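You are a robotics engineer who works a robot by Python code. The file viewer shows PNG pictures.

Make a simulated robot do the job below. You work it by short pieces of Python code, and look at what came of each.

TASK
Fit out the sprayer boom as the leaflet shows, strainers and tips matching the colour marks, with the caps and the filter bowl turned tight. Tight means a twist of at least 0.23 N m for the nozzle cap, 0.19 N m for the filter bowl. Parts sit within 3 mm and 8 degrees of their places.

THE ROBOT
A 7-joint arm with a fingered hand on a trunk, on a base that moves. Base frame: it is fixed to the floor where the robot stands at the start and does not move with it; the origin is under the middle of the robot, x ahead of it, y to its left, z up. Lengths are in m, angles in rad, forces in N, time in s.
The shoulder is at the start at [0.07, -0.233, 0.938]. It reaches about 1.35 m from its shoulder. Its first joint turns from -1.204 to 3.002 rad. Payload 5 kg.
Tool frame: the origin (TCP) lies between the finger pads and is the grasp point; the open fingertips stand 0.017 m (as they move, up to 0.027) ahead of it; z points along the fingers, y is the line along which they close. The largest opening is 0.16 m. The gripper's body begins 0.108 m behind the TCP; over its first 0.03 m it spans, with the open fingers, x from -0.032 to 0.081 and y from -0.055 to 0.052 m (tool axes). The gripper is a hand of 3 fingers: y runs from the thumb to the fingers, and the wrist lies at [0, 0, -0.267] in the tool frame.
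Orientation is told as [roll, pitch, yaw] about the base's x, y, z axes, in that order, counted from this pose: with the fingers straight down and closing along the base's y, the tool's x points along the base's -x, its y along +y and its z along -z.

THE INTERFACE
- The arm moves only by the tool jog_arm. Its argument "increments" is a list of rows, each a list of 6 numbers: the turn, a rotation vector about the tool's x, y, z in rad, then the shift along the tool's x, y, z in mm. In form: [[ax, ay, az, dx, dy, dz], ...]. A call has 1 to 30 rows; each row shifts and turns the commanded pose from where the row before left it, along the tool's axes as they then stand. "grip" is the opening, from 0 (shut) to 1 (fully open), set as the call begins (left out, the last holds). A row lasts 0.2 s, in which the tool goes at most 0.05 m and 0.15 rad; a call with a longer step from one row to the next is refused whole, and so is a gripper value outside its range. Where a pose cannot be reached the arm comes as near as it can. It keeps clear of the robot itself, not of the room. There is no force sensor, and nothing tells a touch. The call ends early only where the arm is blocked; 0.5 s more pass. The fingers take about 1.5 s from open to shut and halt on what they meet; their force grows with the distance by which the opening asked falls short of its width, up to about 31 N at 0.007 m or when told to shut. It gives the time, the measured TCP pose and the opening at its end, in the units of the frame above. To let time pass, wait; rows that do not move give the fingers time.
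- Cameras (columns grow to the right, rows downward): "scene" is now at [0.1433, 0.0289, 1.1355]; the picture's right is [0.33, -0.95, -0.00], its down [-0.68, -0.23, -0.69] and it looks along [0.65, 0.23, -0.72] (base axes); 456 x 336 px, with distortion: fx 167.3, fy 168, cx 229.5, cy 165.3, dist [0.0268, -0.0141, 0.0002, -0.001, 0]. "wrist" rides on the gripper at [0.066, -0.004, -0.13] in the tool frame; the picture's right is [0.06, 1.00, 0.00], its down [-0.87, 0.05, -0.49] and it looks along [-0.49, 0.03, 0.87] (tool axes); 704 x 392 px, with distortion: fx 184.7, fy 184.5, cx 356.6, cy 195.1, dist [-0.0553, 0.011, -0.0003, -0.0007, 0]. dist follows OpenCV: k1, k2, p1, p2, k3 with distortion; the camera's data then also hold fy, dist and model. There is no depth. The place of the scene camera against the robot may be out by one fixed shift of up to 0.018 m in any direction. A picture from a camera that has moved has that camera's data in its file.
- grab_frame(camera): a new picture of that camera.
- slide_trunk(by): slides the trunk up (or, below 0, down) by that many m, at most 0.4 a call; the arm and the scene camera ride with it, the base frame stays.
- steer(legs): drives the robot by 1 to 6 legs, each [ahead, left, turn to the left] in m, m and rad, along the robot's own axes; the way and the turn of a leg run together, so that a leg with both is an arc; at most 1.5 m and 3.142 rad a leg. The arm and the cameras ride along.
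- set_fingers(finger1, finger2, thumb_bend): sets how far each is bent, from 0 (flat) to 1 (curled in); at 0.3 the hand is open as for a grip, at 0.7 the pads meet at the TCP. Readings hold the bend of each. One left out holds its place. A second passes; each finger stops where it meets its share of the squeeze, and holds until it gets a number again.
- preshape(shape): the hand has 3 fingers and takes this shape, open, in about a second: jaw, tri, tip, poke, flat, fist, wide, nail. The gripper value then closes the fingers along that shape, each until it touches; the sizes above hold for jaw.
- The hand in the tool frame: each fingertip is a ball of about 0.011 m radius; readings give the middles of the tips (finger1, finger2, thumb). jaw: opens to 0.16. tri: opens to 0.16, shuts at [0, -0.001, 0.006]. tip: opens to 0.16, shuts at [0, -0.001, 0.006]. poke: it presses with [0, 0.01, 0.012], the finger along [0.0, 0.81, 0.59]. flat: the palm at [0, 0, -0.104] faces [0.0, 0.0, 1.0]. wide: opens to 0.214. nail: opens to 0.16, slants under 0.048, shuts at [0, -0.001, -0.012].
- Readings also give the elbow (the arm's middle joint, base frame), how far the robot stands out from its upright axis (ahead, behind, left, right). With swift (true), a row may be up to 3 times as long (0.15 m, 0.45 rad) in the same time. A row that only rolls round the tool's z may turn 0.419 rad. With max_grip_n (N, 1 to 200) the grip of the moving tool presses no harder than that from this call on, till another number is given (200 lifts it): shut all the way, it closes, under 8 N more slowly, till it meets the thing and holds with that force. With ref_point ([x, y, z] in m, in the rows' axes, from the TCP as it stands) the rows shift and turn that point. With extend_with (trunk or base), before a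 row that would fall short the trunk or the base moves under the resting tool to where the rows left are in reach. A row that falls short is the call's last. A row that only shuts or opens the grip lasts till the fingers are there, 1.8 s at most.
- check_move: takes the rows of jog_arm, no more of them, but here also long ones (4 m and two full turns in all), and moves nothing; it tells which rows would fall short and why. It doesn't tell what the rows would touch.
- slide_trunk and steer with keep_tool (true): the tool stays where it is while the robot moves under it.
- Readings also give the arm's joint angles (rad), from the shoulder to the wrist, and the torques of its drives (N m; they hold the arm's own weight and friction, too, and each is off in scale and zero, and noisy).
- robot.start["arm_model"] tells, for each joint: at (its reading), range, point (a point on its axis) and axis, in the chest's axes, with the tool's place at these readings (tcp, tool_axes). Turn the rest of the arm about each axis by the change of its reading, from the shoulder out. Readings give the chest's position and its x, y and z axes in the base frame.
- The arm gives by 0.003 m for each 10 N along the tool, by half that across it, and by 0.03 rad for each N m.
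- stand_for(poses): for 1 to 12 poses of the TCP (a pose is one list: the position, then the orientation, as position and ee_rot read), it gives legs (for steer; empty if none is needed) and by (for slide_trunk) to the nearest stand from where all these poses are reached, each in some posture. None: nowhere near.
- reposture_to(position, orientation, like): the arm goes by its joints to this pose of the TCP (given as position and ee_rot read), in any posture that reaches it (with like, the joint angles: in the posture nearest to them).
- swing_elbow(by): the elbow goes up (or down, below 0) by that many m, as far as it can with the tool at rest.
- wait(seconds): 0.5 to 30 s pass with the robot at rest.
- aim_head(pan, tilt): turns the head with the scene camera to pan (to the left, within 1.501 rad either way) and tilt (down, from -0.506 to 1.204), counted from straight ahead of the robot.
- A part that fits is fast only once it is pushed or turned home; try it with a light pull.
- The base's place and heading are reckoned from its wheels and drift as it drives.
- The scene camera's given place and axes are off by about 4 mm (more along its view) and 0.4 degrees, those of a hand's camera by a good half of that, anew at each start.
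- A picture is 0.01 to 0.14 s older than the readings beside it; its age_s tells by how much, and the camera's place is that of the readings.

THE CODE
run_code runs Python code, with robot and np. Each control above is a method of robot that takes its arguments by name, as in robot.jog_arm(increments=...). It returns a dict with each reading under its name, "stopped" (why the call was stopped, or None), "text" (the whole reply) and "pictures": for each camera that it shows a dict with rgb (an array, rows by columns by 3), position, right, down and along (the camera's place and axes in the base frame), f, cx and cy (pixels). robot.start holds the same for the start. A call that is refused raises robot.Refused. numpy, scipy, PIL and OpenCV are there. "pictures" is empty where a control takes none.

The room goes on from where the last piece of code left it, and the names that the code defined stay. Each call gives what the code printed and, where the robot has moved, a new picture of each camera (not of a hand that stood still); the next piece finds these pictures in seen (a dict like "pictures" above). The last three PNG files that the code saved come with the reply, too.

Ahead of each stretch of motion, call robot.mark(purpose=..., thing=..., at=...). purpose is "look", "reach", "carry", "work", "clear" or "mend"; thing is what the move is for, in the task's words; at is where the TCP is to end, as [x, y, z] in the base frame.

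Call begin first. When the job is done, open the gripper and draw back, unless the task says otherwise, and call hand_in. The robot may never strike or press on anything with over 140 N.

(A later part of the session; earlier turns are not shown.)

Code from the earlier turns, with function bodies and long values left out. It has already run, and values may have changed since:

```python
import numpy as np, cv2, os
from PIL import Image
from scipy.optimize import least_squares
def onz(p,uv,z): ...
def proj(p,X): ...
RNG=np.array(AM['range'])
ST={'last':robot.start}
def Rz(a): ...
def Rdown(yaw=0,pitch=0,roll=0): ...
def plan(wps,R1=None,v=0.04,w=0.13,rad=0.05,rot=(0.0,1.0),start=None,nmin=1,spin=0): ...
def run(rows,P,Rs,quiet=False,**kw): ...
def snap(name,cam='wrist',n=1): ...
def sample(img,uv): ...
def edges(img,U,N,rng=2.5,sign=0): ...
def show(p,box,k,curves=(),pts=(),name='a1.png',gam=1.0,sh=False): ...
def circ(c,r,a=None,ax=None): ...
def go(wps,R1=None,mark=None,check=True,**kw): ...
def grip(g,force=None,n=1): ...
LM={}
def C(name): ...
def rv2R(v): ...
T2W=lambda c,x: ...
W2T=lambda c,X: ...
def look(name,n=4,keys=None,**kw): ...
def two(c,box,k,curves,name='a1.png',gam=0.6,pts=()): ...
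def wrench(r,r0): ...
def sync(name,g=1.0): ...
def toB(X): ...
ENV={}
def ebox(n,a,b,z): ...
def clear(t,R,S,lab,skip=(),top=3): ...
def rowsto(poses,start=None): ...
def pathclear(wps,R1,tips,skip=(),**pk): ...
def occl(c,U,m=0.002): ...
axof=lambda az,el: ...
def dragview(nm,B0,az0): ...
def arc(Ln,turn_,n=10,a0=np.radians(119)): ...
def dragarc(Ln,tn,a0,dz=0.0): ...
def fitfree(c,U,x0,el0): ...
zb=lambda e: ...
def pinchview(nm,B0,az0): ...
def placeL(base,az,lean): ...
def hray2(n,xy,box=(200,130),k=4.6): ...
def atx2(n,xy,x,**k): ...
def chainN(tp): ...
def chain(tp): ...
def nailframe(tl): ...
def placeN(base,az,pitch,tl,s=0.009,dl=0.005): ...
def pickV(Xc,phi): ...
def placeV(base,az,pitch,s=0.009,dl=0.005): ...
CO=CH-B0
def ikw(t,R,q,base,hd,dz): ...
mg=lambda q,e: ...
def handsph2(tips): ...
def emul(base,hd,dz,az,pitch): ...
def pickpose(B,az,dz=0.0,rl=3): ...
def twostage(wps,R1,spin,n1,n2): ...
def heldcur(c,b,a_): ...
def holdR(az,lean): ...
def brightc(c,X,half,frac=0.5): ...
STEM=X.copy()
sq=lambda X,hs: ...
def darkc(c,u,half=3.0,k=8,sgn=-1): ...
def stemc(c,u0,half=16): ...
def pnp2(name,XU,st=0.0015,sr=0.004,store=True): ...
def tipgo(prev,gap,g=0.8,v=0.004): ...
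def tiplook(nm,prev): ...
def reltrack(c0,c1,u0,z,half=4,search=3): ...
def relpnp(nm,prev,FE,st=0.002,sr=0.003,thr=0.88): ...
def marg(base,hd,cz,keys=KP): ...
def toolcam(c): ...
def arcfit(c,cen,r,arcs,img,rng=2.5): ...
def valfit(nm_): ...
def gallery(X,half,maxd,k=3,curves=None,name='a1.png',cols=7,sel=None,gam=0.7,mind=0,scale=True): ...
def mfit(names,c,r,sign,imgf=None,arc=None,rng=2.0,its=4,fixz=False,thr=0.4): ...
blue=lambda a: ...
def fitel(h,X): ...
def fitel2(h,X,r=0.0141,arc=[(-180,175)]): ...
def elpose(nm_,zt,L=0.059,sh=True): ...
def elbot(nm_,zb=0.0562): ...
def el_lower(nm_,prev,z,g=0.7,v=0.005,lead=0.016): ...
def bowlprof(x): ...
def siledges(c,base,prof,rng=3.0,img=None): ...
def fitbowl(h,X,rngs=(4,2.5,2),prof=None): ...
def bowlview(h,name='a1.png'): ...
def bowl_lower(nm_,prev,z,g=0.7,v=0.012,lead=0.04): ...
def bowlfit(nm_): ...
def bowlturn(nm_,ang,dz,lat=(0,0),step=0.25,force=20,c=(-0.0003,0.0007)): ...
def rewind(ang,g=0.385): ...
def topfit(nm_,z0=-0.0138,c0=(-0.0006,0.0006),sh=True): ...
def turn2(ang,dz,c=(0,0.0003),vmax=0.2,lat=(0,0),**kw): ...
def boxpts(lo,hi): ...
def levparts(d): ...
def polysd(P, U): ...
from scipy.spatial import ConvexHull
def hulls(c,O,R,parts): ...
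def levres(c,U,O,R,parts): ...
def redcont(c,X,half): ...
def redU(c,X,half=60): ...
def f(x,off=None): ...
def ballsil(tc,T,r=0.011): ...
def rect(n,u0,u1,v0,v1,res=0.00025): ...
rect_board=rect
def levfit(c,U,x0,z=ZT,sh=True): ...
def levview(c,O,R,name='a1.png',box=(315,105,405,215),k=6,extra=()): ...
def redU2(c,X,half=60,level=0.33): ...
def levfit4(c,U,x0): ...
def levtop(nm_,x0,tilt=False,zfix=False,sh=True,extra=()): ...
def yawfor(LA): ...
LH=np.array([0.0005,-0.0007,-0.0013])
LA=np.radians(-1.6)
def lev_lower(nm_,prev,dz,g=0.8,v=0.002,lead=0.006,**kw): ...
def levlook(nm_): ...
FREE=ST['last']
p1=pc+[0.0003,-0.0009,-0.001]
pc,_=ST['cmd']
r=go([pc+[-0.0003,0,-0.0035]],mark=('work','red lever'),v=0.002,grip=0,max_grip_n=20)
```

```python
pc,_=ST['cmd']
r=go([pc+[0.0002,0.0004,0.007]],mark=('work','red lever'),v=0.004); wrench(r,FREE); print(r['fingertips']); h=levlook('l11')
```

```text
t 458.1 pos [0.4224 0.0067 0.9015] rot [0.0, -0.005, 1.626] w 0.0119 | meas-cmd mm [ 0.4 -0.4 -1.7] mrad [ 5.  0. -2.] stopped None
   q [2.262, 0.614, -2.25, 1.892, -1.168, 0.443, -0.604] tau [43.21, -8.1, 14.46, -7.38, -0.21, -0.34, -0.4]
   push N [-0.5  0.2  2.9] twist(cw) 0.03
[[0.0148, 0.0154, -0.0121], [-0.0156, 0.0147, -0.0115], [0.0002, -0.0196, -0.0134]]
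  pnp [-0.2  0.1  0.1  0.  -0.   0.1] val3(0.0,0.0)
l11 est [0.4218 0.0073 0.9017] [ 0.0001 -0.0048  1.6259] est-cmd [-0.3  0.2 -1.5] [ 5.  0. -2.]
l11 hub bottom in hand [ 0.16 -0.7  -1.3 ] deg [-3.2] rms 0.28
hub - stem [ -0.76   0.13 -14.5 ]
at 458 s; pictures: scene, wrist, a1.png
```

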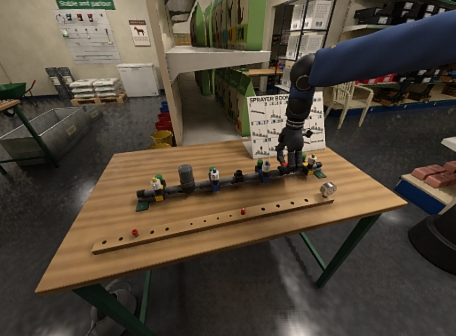

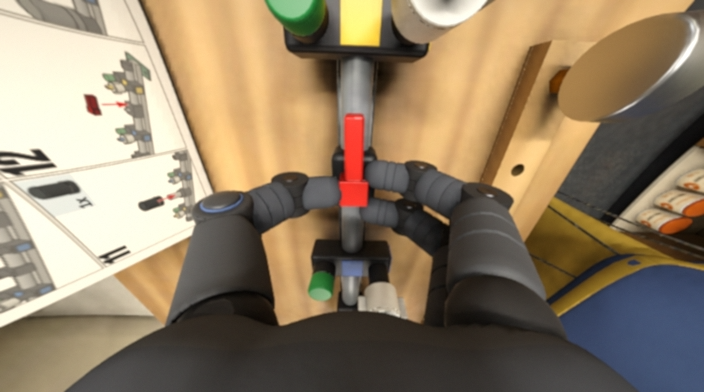

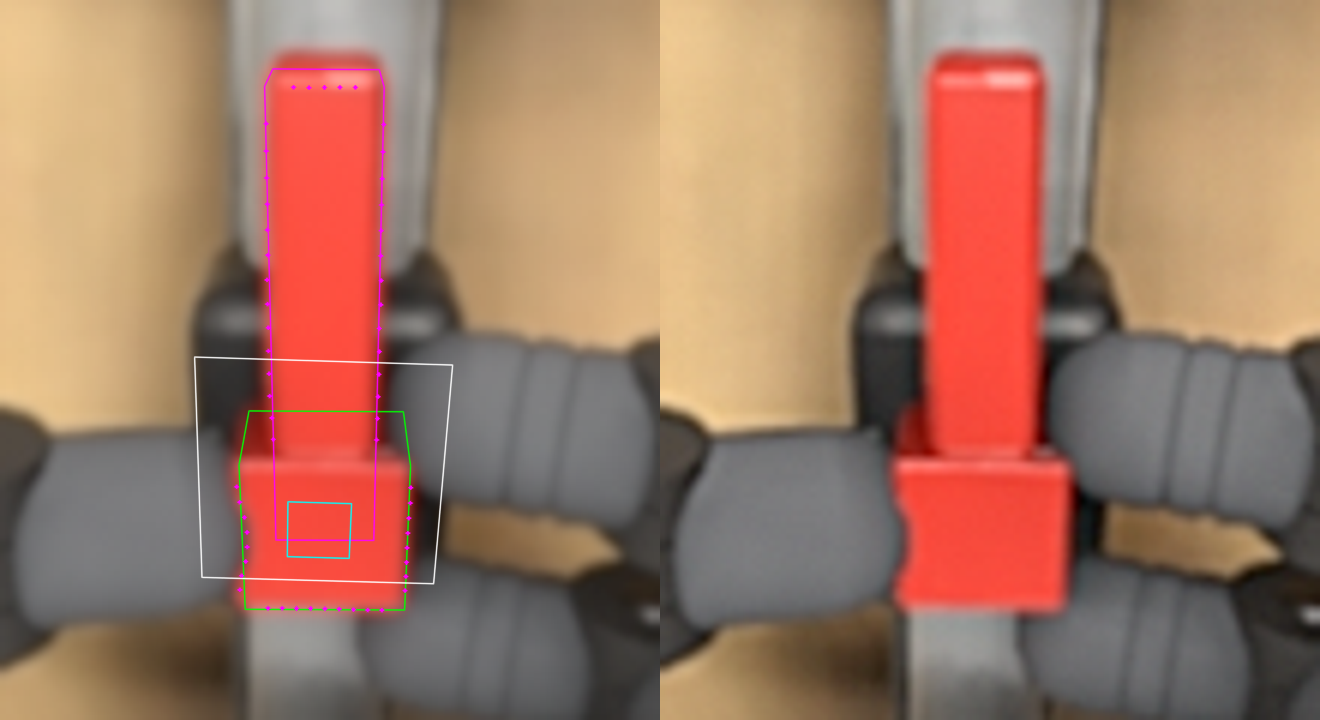

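```python
pc,Rc=ST['cmd']
robot.mark(purpose='clear',thing='red lever',at=[float(x) for x in pc+[0,0,0.06]])
r=grip(0.22); h=look('l12',6); O,R_,x=levtop('l12',np.r_[LH+[0,0,0.0015],LA],zfix=True); print('hub - stem',(T2W(h,O)-STEM)*1000,'handle azimuth',np.degrees(np.arctan2(*(h['R']@R_[:,0])[[1,0]])))
ebox('lever',(-0.01,0.01),(0.048,0.11),(0.903,0.921))
print(gallery(np.array([0.272,-0.088,0.905]),0.05,0.27,k=175,cols=8,name='a2.png'))
print(gallery(np.array([0.4066,0.2054,0.915]),0.022,0.2,k=175,cols=8,name='a3.png'))
```

```text
t 459.4 pos [0.4229 0.0066 0.9038] rot [-0.001, -0.003, 1.626] w 0.0353 | meas-cmd mm [ 0.9 -0.5  0.6] mrad [ 3. -1. -2.] stopped None
   q [2.264, 0.616, -2.25, 1.892, -1.169, 0.443, -0.606] tau [40.87, -8.9, 13.11, -6.93, -0.22, -0.14, -0.44]
   tips [[0.0145, 0.028, -0.012], [-0.0153, 0.0275, -0.0119], [0.0001, -0.0309, -0.013]] [0.66, 0.66, 0.51]
  pnp [-0.5 -0.3 -0.6 -0.2  0.   0.1] val3(0.1,-0.1)
l12 est [0.422  0.007  0.9033] [-0.0009 -0.0037  1.6279] est-cmd [-0.  -0.1  0. ] [ 4. -1.  0.]
l12 hub bottom in hand [ 0.95 -1.27  0.2 ] deg [-2.7] rms 0.41
hub - stem [  0.0702  -0.5943 -14.4791] handle azimuth -84.04689332668868
['c3h', 's4d', 's4e', 's4f', 's4g', 's4g2', 't4e', 'd2', 'd3', 'd4', 'd5', 'd6', 'd7', 'd8', 'd9', 'd10', 'd11', 'd12', 'd13', 'd14', 'd15', 'd16', 'd17', 'd18', 'd19', 'd20', 'd21', 'c4d', 'c4e', 'c4f', 'c4g', 'v4a', 'v4b', 'v4c', 'b1b', 'b1c', 'l5', 'l6', 'l7', 'l8', 'l9', 'l10', 'l11', 'l12']
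['s2e', 's2f', 's2g', 't2e', 't2f', 't2g', 'c2e', 'c2f', 'c2g', 'v2d', 'v2e', 'v2f', 'v2g', 'v2h', 'v3e', 'v3f', 'v3g', 'v3h', 't4b', 't4d', 't4d2']
at 459 s; pictures: scene, wrist, a1.png, a2.png, a3.png
```

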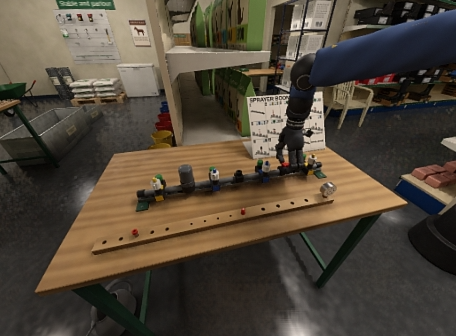

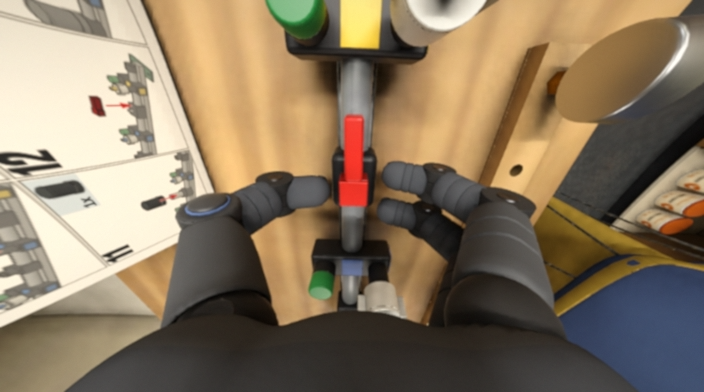

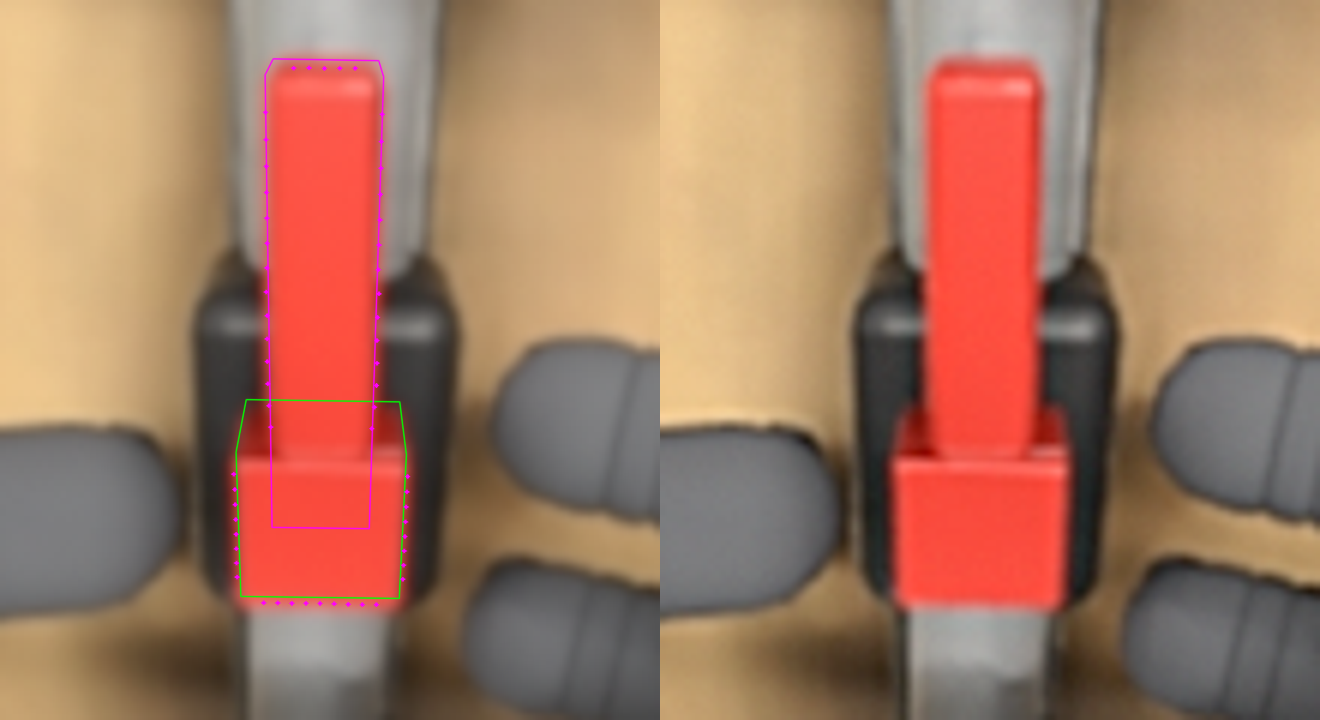

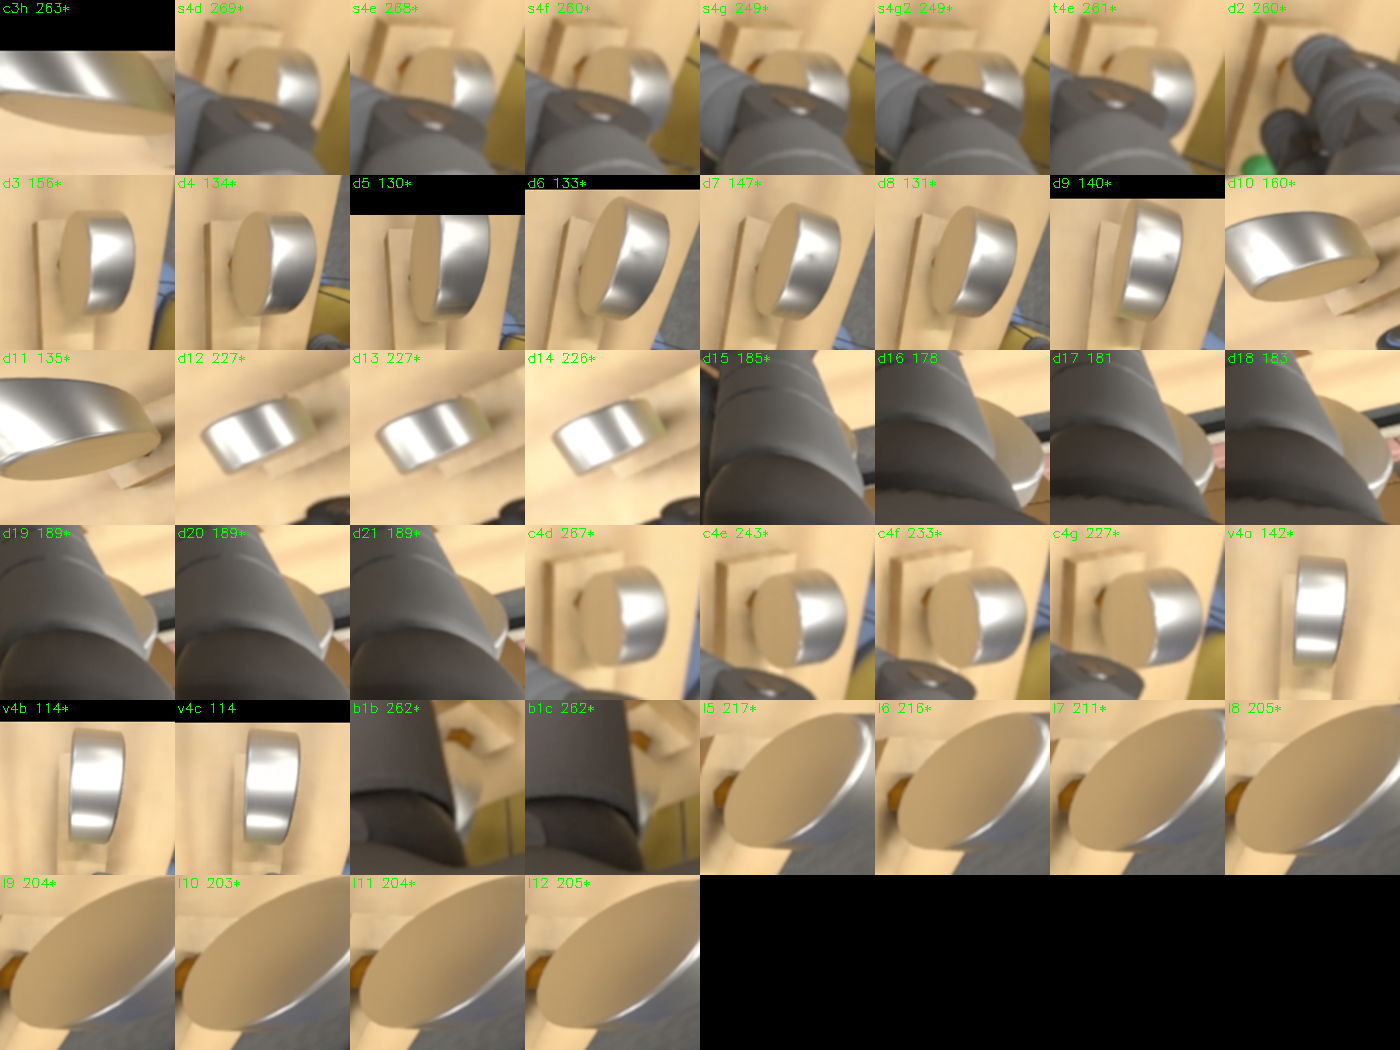

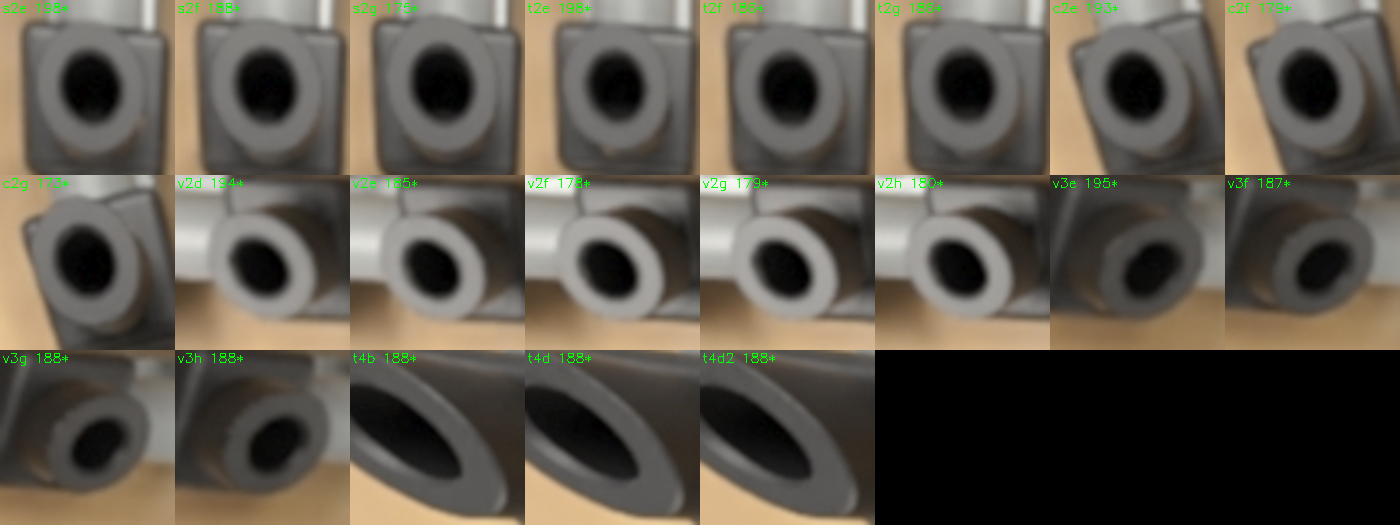

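```python
def gframe(x):
    return Rz(x[3])@rv2R(np.array([0,x[4],0]))
def gpts(x,n=60):
    R=gframe(x); a=np.linspace(0,2*np.pi,n,endpoint=False); ring=np.stack([0*a,np.cos(a),np.sin(a)],1)*x[5]
    return [x[:3]+(ring+[s*x[6]/2,0,0])@R.T for s in (1,-1)]
def ghull(c,x):
    u=proj(c,np.vstack(gpts(x))); return u[ConvexHull(u).vertices]
def gedges(c,x,rng):
    P=ghull(c,x); P=np.vstack([P,P[:1]]); S=np.r_[0,np.cumsum(np.linalg.norm(np.diff(P,axis=0),axis=1))]; s=np.arange(0,S[-1],2.0); U=np.stack([np.interp(s,S,P[:,i]) for i in (0,1)],1)
    T=np.roll(U,-1,0)-np.roll(U,1,0); N=np.stack([T[:,1],-T[:,0]],1); N/=np.linalg.norm(N,axis=1)[:,None]; N*=np.sign(((U-U.mean(0))*N).sum(1))[:,None]
    a=c['rgb'].astype(float); E,w=edges(a[...,0],U,N,rng,1); out=sample(a,E+N*3); ok=(w>5)&(out[:,0]-out[:,2]>35)&(E[:,1]>4)&(E[:,0]<698)&(E[:,0]>4)
    return E[ok]
GV=['d3','d4','d6','d7','d8','d10','d11','d12','v4a','v4b','c4e','c4g','l5','l8','l12']
gx=np.array([0.271,-0.088,0.908,0.085,0,0.025,0.020]); CC={n:C(n) for n in GV}
for rg in (8,6,4,3,2.5):
    EE={n:gedges(CC[n],gx,rg) for n in GV}
    so=least_squares(lambda y:np.concatenate([polysd(ghull(CC[n],y),EE[n]) for n in GV if len(EE[n])]),gx,x_scale=[0.001,0.001,0.001,0.02,0.02,0.001,0.001],loss='cauchy',f_scale=1.0); gx=so.x; print(np.round(gx,4),np.median(np.abs(so.fun)).round(2),len(so.fun))
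ims=[]
for n in GV:
    c=CC[n]; P=ghull(c,gx); u=(P.max(0)+P.min(0))/2; hp=int(np.ptp(P,axis=0).max()/2+10)
    ims.append(cv2.resize(show(c,(int(u[0])-hp,int(u[1])-hp,int(u[0])+hp,int(u[1])+hp),280/(2*hp),[proj(c,np.vstack([q,q[:1]])) for q in gpts(gx)],name=None,gam=1.2),(280,280)))
Image.fromarray(np.vstack([np.hstack(ims[i:i+5]) for i in (0,5,10)])).save('a1.png'); print(toB(gx[:3]))
p=snap('scg','scene',8); two(p,(305,170,355,215),13,[],name='a2.png',gam=1)
```

```text
[ 0.2714 -0.0863  0.9081  0.062  -0.0262  0.0244  0.0205] 0.6 1771
[ 0.2715 -0.0862  0.908   0.0568 -0.0279  0.0244  0.0207] 0.62 1781
[ 0.2714 -0.0863  0.9081  0.0614 -0.026   0.0244  0.0206] 0.56 1706
[ 0.2714 -0.0863  0.908   0.0681 -0.0228  0.0244  0.0205] 0.51 1624
[ 0.2714 -0.0863  0.9081  0.0692 -0.0221  0.0244  0.0204] 0.5 1583
[-0.1583  0.0208  0.9081]
at 459 s; pictures: a1.png, a2.png
```

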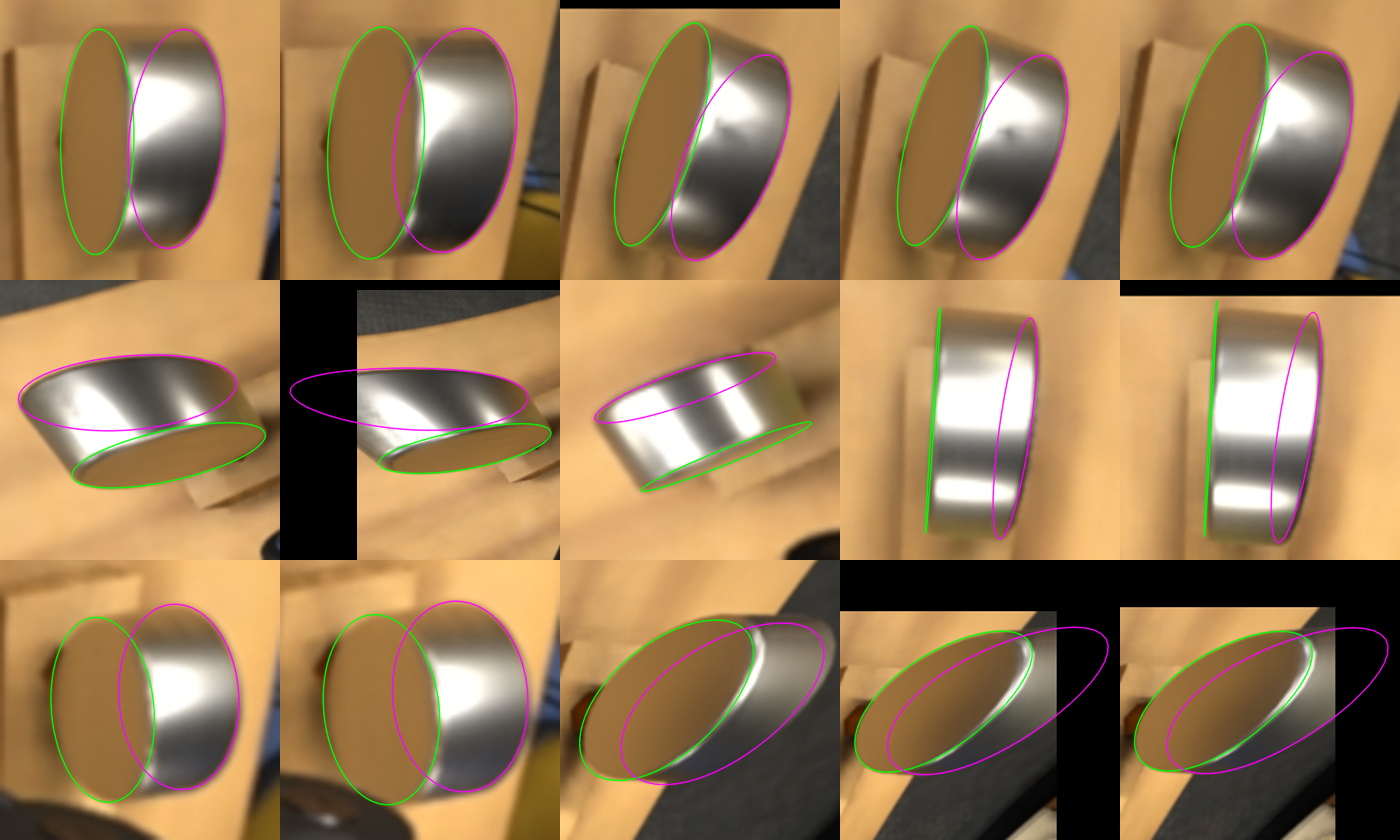

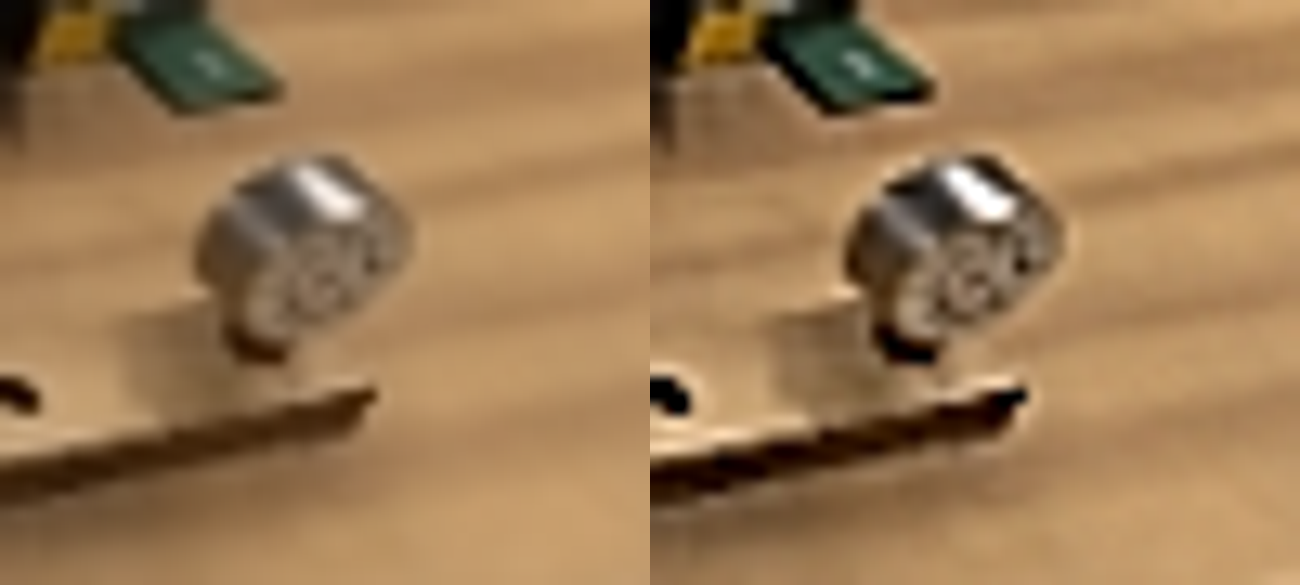

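```python
G0=gx[:3].copy(); GP,rg_=mfit(['s2f','s2g','t2f','t2g','c2f','c2g','v2e','v2g','v3g','v3h'],LM['gp'][0],0.006,1); GP2,rg2=mfit(['s2f','s2g','t2f','t2g','c2f','c2g','v2e','v2g','v2h'],LM['gp'][0],0.011,-1,arc=[(100,260)])
def Rlean(p,yaw=0.085): return rv2R(np.radians(p)*axof(yaw,0))@Rdown(yaw+np.pi/2)
r=ST['last']; base=np.array(r['robot x, y, heading']); qn=np.array(r['joint angles'])
for p in (0,15,20,25):
    R=Rlean(p); out=[]
    for t in (G0,G0+[0,0,0.12],GP+[0,0,0.038],GP+[0,0,0.11]):
        q,e=ikw(t,R,qn,np.r_[base[:2],0],base[2],1.1068-CO[2]); out.append(np.round(np.minimum(q-RNG[:,0],RNG[:,1]-q)[:6].min(),2) if e<0.01 else -e)
    ck=robot.check_move(increments=rowsto([(ST['cmd'][0]+[0,0,0.09],ST['cmd'][1]),(G0+[0,0,0.09],R),(G0,R),(G0+[0,0,0.12],R),(GP+[0,0,0.11],R),(GP+[0,0,0.038],R)]))
    print(p,'camera offset',np.round(R@[0.066,-0.004,-0.13],3),out,ck['text'][:120])
Image.fromarray(np.hstack([rect_board(n,-0.215,-0.175,0.075,0.105,res=0.00007) for n in ['c4a','c4b','c4e']])).save('a1.png')
```

```text
c [0.4064 0.2055 0.919 ] B [0.0011 0.3001 0.919 ] r 6.72 rms 0.22 582
c [0.4064 0.2059 0.9179] B [0.0011 0.3005 0.9179] r 11.27 rms 0.16 234
0 camera offset [ 0.01  -0.065  0.13 ] [np.float64(0.15), np.float64(0.1), np.float64(0.35), np.float64(0.33)] every row is in reach
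fingertips at the last pose, as now bent (base frame): [[0.38, 0.188, 0.969], [0.378, 0.218, 0.969
15 camera offset [ 0.012 -0.097  0.108] [np.float64(0.16), np.float64(0.11), np.float64(0.4), np.float64(0.38)] every row is in reach
fingertips at the last pose, as now bent (base frame): [[0.381, 0.186, 0.964], [0.378, 0.214, 0.97
20 camera offset [ 0.013 -0.106  0.1  ] [np.float64(0.17), np.float64(0.11), np.float64(0.42), np.float64(0.4)] every row is in reach
fingertips at the last pose, as now bent (base frame): [[0.381, 0.185, 0.963], [0.378, 0.213, 0.97
25 camera offset [ 0.014 -0.114  0.09 ] [np.float64(0.18), np.float64(0.12), np.float64(0.44), np.float64(0.43)] every row is in reach
fingertips at the last pose, as now bent (base frame): [[0.381, 0.185, 0.961], [0.378, 0.212, 0.97
at 459 s; pictures: scene, wrist, a1.png
```

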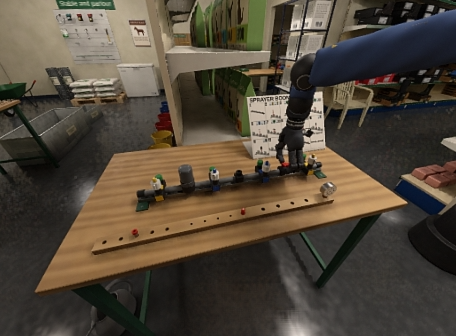

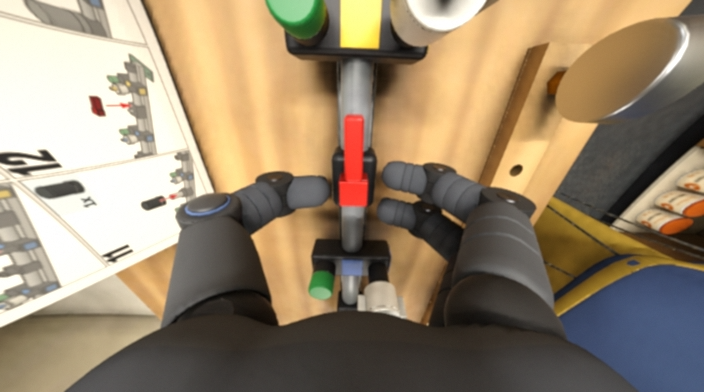

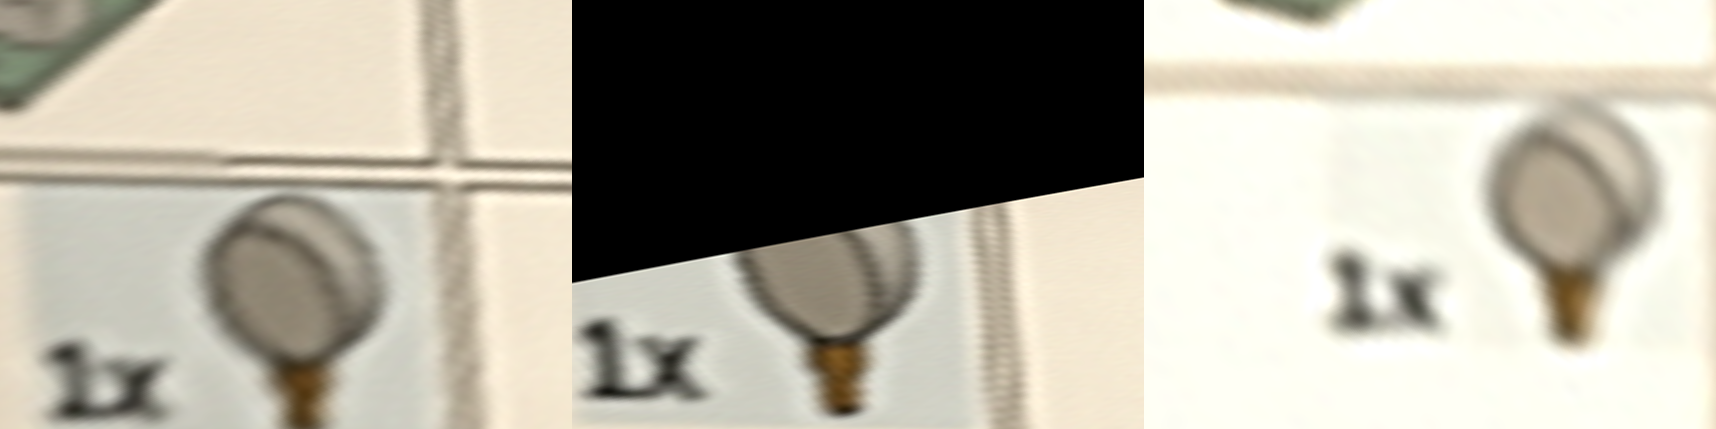

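```python
RG=Rlean(22,0.075); GT=np.array([0,-0.001,-0.0125])
ENV.pop('gauge',None); gB=toB(G0); ebox('gauge',(gB[0]-0.0105,gB[0]+0.0105),(gB[1]-0.025,gB[1]+0.025),(0.87,0.933))
sync('l12',0.5); pc,_=ST['cmd']; tgt=G0-RG@GT+[0,0,0.03]
wps=[pc+[0,0,0.075],tgt+[0.012,0.008,0.05],tgt]; pk=dict(v=0.035,w=0.1,rad=0.035,rot=(0.25,0.85))
tp=[[0.015,0.03,-0.012],[-0.015,0.03,-0.012],[0,-0.033,-0.013]]
pathclear(wps,RG,tp,**pk); S,lab=handsph2(tp); print(clear(G0-RG@GT,RG,S,lab,top=3)); print(clear(GP+[0,0,0.037]-RG@GT,RG,S,lab,top=4))
r=go(wps,RG,mark=('reach','gauge'),grip=0.25,**pk); print(r['fingertips']); FREE=r
h=look('g1',6)
def gcurves(c,G,Rg,R_=0.0247,T=0.0204):
    a=np.linspace(0,2*np.pi,61); ring=np.stack([0*a,np.cos(a),np.sin(a)],1)*R_
    return [proj(c,G+(ring+[s*T/2,0,0])@Rg.T) for s in (1,-1)]+[proj(c,G+circ([0,0,z],r)@Rg.T) for z,r in ((-0.038,0.008),(-0.05,0.0055))]
two(h,(305,115,405,225),7,gcurves(h,G0,Rz(0.075)),gam=1.0)
```

```text
path rows 10 min clearance [(9.3, 9, 'gauge', 'f1ball'), (9.9, 8, 'gauge', 'f1ball')]
[(np.float64(9.9), 'gauge', 'f2ball'), (np.float64(22.5), 'rail', 'f1ball'), (np.float64(29.9), 'wing4', 'thPIP')]
[(np.float64(28.2), 'gport', 'f1ball'), (np.float64(39.1), 'gblock', 'f1ball'), (np.float64(47.4), 'pipe', 'f1ball'), (np.float64(57.7), 'cap3', 'f1DIP')]
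t 461.9 pos [ 0.2714 -0.0819  0.9267] rot [0.002, -0.387, 1.647] w 0.0385 | meas-cmd mm [ 1.4 -0.2  0.2] mrad [3. 2. 2.] stopped None
   q [2.375, 1.119, -2.234, 2.08, -1.213, 0.616, -0.812] tau [27.59, -22.82, 14.31, -5.08, 0.55, 0.26, -0.46]
[[0.0153, 0.0301, -0.0119], [-0.0151, 0.0303, -0.0118], [0.0012, -0.0316, -0.0134]]
g1 no landmarks
g1 est [ 0.2701 -0.0815  0.9263] [ 0.0012 -0.3867  1.6463] est-cmd [ 0.1  0.2 -0.1] [3. 1. 1.]
at 462 s; pictures: scene, wrist, a1.png
```

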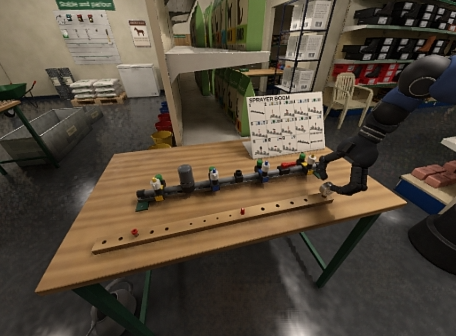

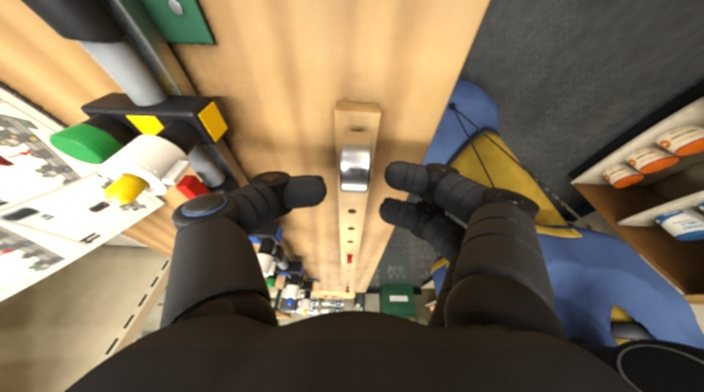

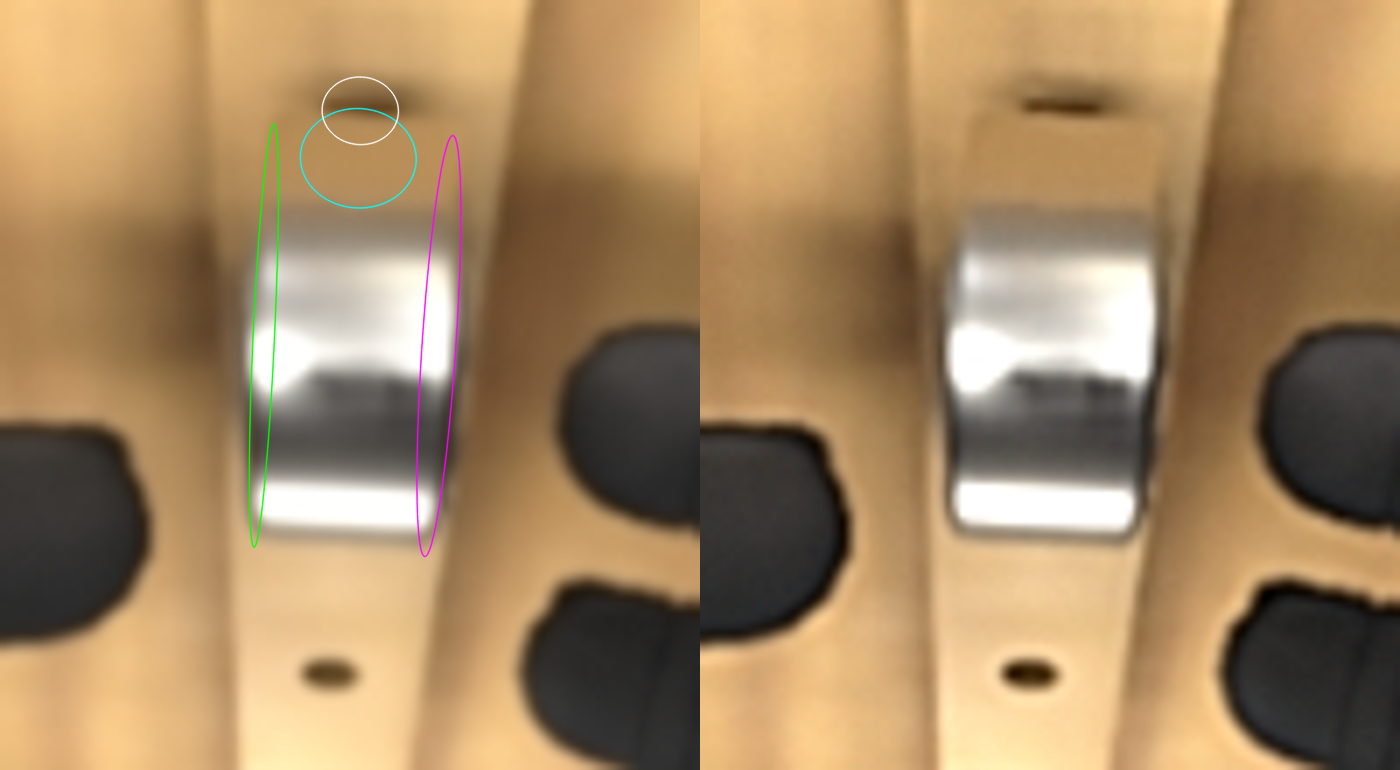

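```python
uh=darkc(h,(305+330/7-.5,115+675/7-.5),4); print(uh,proj(h,[0.2647,-0.0121,0.8705]),onz(h,uh,0.8705))
def gfit(nm_,G,zfix=True):
    c=C(nm_); a=c['rgb'].astype(float); Rg=Rz(0.075)
    def sides(G):
        cv=gcurves(c,G,Rg); P=np.vstack(cv[:2]); return P
    P=sides(G); v0,v1=P[:,1].min(),P[:,1].max(); uc=proj(c,G)[0]
    print(nm_,'model v',round(v0,1),round(v1,1),'u',np.round([P[:,0].min(),P[:,0].max()],1))
    cols=np.arange(int(uc[0])-7,int(uc[0])+8); vv=np.arange(v0-5,v1+5,0.25); pr=np.array([sample(a.mean(2),np.stack([cols+(v-uc[1])*-0.06,0*cols+v],1)).mean() for v in vv]); g=np.gradient(pr)*4
    print('  top',[(round(v,1),round(x,1)) for v,x in zip(vv[:44:2],g[:44:2])]); print('  bottom',[(round(v,1),round(x,1)) for v,x in zip(vv[-44::2],g[-44::2])])
G1=G0+[0,-0.0009,0]
sync('g1',0.7); tgt=G1-RG@GT
r=go([tgt],RG,mark=('reach','gauge'),grip=0.21,v=0.011); wrench(r,FREE); print(r['fingertips'])
h=look('g2',6); uh=darkc(h,proj(h,onz(C('g1'),uh,0.8705))[0],4); print(onz(h,uh,0.8705)); print('centre in hand',W2T(h,G1)*1000)
two(h,(305,130,405,240),7,gcurves(h,G1,Rz(0.075)),gam=1.0)
```

```text
[351.4712 210.76  ] [[353.2051 187.7955]] [0.2609 0.0409 0.8705]
t 463.0 pos [ 0.2707 -0.0815  0.8971] rot [0.0, -0.377, 1.648] w 0.0328 | meas-cmd mm [0.7 1.1 0.6] mrad [-7. -1.  2.] stopped None
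   q [2.332, 1.127, -2.241, 2.091, -1.189, 0.564, -0.817] tau [27.94, -20.98, 14.97, -3.86, 0.68, 0.21, -0.36]
   push N [-1.5  1.3 -0.1] twist(cw) 0.10
[[0.0164, 0.0271, -0.0114], [-0.0155, 0.0268, -0.0103], [0.0003, -0.0278, -0.0122]]
  pnp [-0.2  0.5 -0.1  0.1  0.1  0.1] screwR(0.1,0.3)
g2 est [ 0.2703 -0.0815  0.8969] [-0.0013 -0.3772  1.648 ] est-cmd [0.3 1.2 0.5] [-7. -2.  2.]
[0.2603 0.043  0.8705]
centre in hand [  1.3187  -0.6614 -12.4751]
at 463 s; pictures: scene, wrist, a1.png
```

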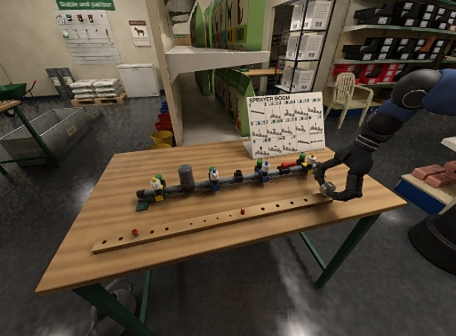

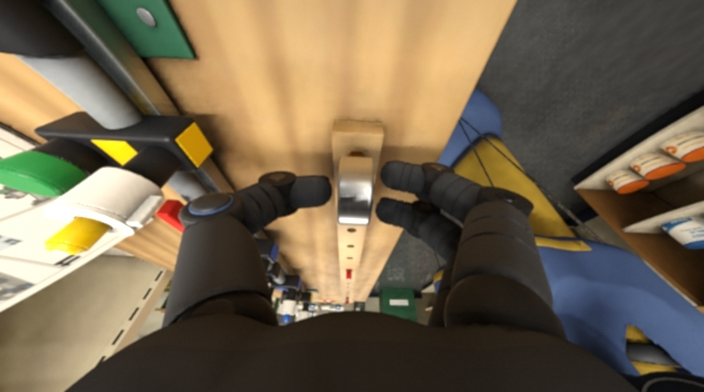

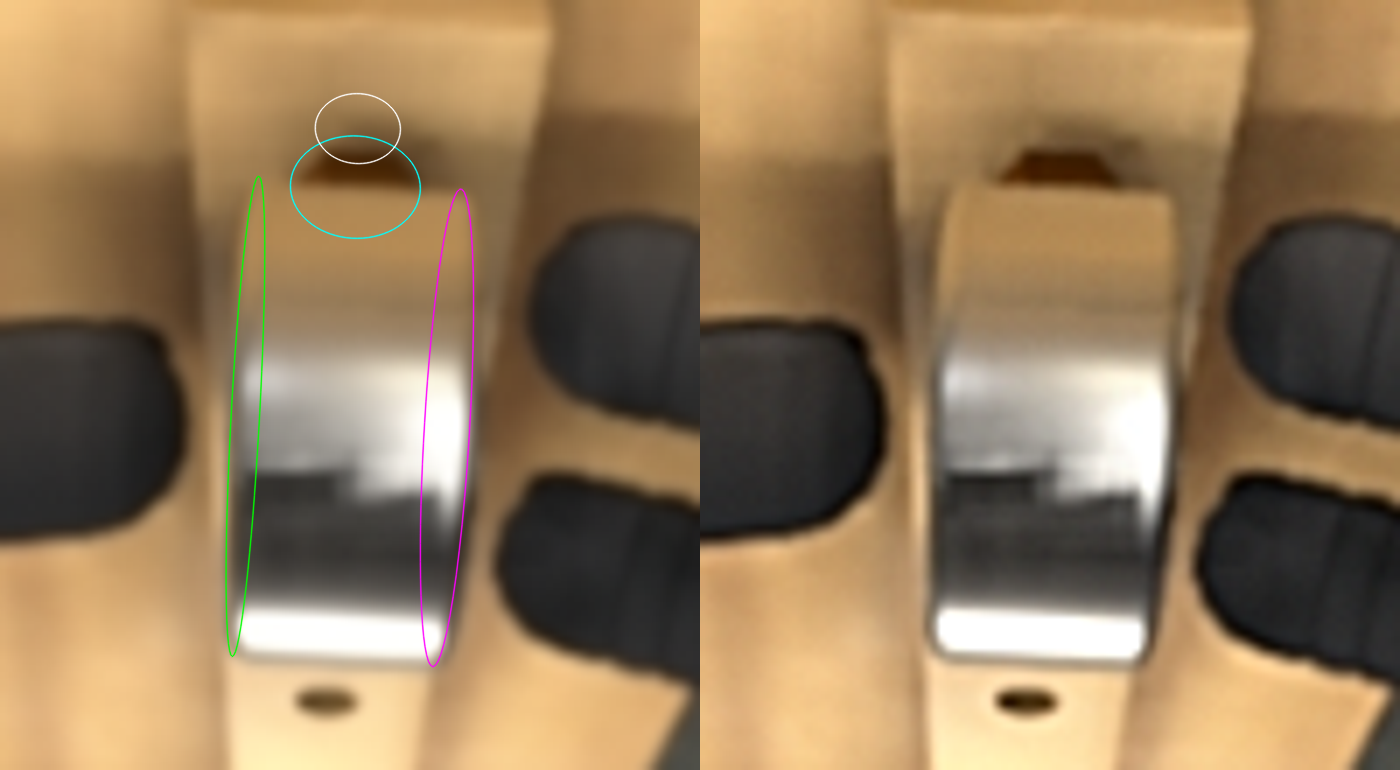

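```python
GTh=W2T(h,G1); RGh=h['R'].T@Rz(0.075)
r=grip(0,15); wrench(r,FREE)
h=look('g3',6); tc=toolcam(h)
two(h,(305,130,405,240),7,gcurves(tc,GTh,RGh),gam=1.0); print(GTh)
```

```text
t 464.5 pos [ 0.2707 -0.0815  0.8971] rot [0.0, -0.377, 1.648] w 0.0177 | meas-cmd mm [0.7 1.1 0.6] mrad [-7. -1.  2.] stopped None
   q [2.332, 1.127, -2.241, 2.091, -1.189, 0.564, -0.817] tau [28.37, -21.53, 15.39, -3.64, 0.74, 0.31, -0.46]
   tips [[0.0158, 0.0177, -0.0115], [-0.0147, 0.0173, -0.0121], [-0.0002, -0.0212, -0.0139]] [0.71, 0.71, 0.56]
   push N [-1.8  1.5  0.7] twist(cw) 0.00
  pnp [-0.2  0.4 -0.1  0.1  0.1  0.1] screwR(0.2,0.2)
g3 est [ 0.2702 -0.0815  0.8969] [-0.0011 -0.3771  1.6477] est-cmd [0.2 1.1 0.5] [-7. -2.  1.]
[ 0.0013 -0.0007 -0.0125]
at 465 s; pictures: scene, wrist, a1.png
```

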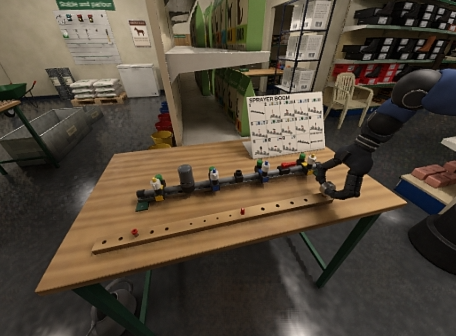

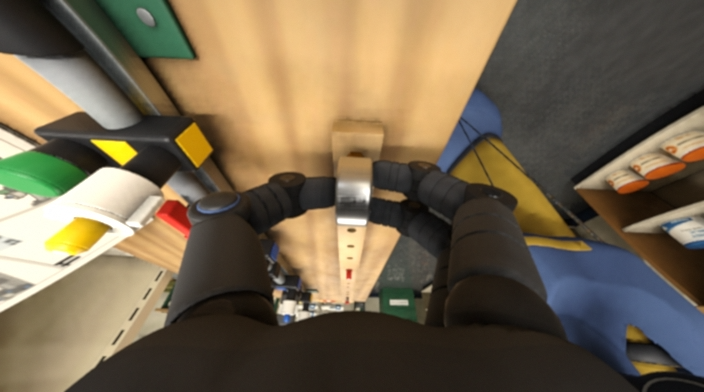

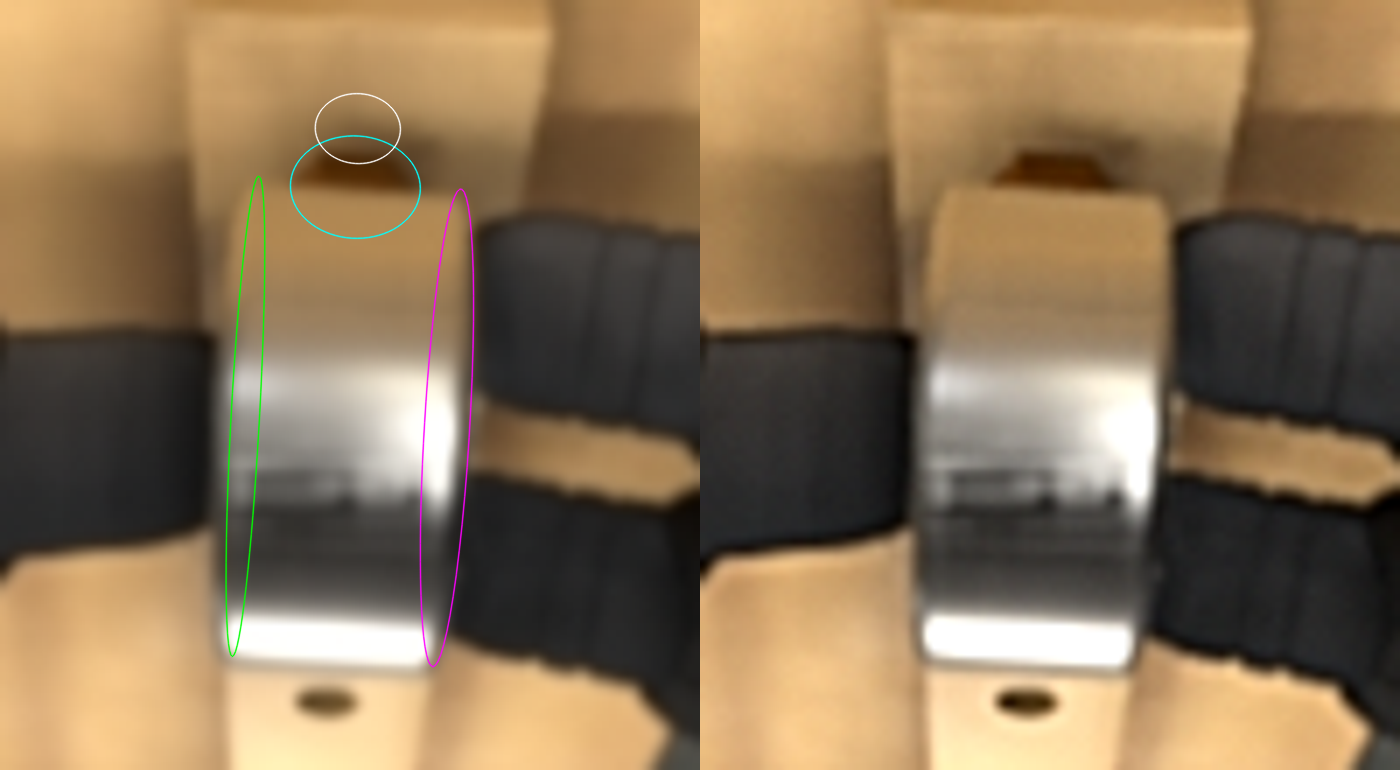

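```python
GTh=GTh+[-0.0002,-0.0011,0]; ENV.pop('gauge'); RG2=Rlean(22,0.085); GPc=np.array([0.4065,0.2055,0.9185])
pc,Rc=ST['cmd']; pre=[0.003,0.006,0.008,0.008]; tgt=GPc+[0,0,0.062]-RG2@GTh
wps=[pc+[0,0,0.1],np.array([0.35,0.14,1.03]),tgt+[0,0,0.045],tgt]; pk=dict(v=0.035,rad=0.04,rot=(0.2,0.8))
rows,P,Rs=plan(wps,RG2,start=(pc+[0,0,sum(pre)],Rc),**pk)
S,lab=handsph2(ST['last']['fingertips']); dn=RGh@[0,0,-1.]; S=np.vstack([S,np.r_[GTh,0.027],np.r_[GTh+dn*0.035,0.009],np.r_[GTh+dn*0.049,0.006]]); lab=lab+['gg']*3
print(len(rows),sorted((float(clear(P[i],Rs[i],S,lab,top=1)[0][0]),i,clear(P[i],Rs[i],S,lab,top=1)[0][1:]) for i in range(1,len(P)))[:5])
rows=[list(map(float,np.r_[0,0,0,Rc.T@[0,0,d*1000]])) for d in pre]+rows; P=np.vstack([[pc+[0,0,s] for s in np.r_[0,np.cumsum(pre)[:-1]]],P]); Rs=[Rc]*len(pre)+Rs
ck=robot.check_move(increments=rows); assert 'every row is in reach' in ck['text'],ck['text']
robot.mark(purpose='carry',thing='gauge',at=[float(x) for x in P[-1]])
r=run(rows,P,Rs); print(r['fingertips']); FREE=r
h=look('g4v',6); tc=toolcam(h); print('centre - port',(T2W(h,GTh)-GPc)*1000)
two(h,(305,115,405,235),6,gcurves(tc,GTh,RGh)+[proj(h,circ(GPc,0.0067))],gam=0.7)
two(h,(335,125,380,170),15,gcurves(tc,GTh,RGh)[2:]+[proj(h,circ(GPc,0.0067)),proj(h,circ(GPc,0.0112))],gam=0.55,name='a2.png')
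```

```text
14 [(7.5, 14, ('gport', 'gg')), (19.1, 1, ('rail', 'gg')), (19.5, 13, ('gport', 'gg')), (34.8, 9, ('wing3', 'gg')), (40.4, 8, ('wing3', 'gg'))]
t 468.6 pos [0.4055 0.2105 0.9696] rot [-0.001, -0.382, 1.661] w 0.0167 | meas-cmd mm [ 1.2 -0.5  0.2] mrad [-2. -1.  5.] stopped None
   q [2.166, 0.609, -1.974, 1.936, -0.962, 0.592, -0.342] tau [41.71, -4.52, 15.42, -6.54, 1.02, 0.01, -0.37]
[[0.0158, 0.0177, -0.0115], [-0.0147, 0.0173, -0.0121], [-0.0002, -0.0212, -0.0139]]
  pnp [-0.5  0.1  0.1  0.   0.1 -0. ] gp(0.1,0.0)
g4v est [0.4047 0.2112 0.969 ] [-0.0006 -0.3829  1.6604] est-cmd [ 0.5  0.1 -0.4] [-1. -1.  4.]
centre - port [ 0.4903  0.1685 61.6135]
at 469 s; pictures: scene, wrist, a1.png, a2.png
```

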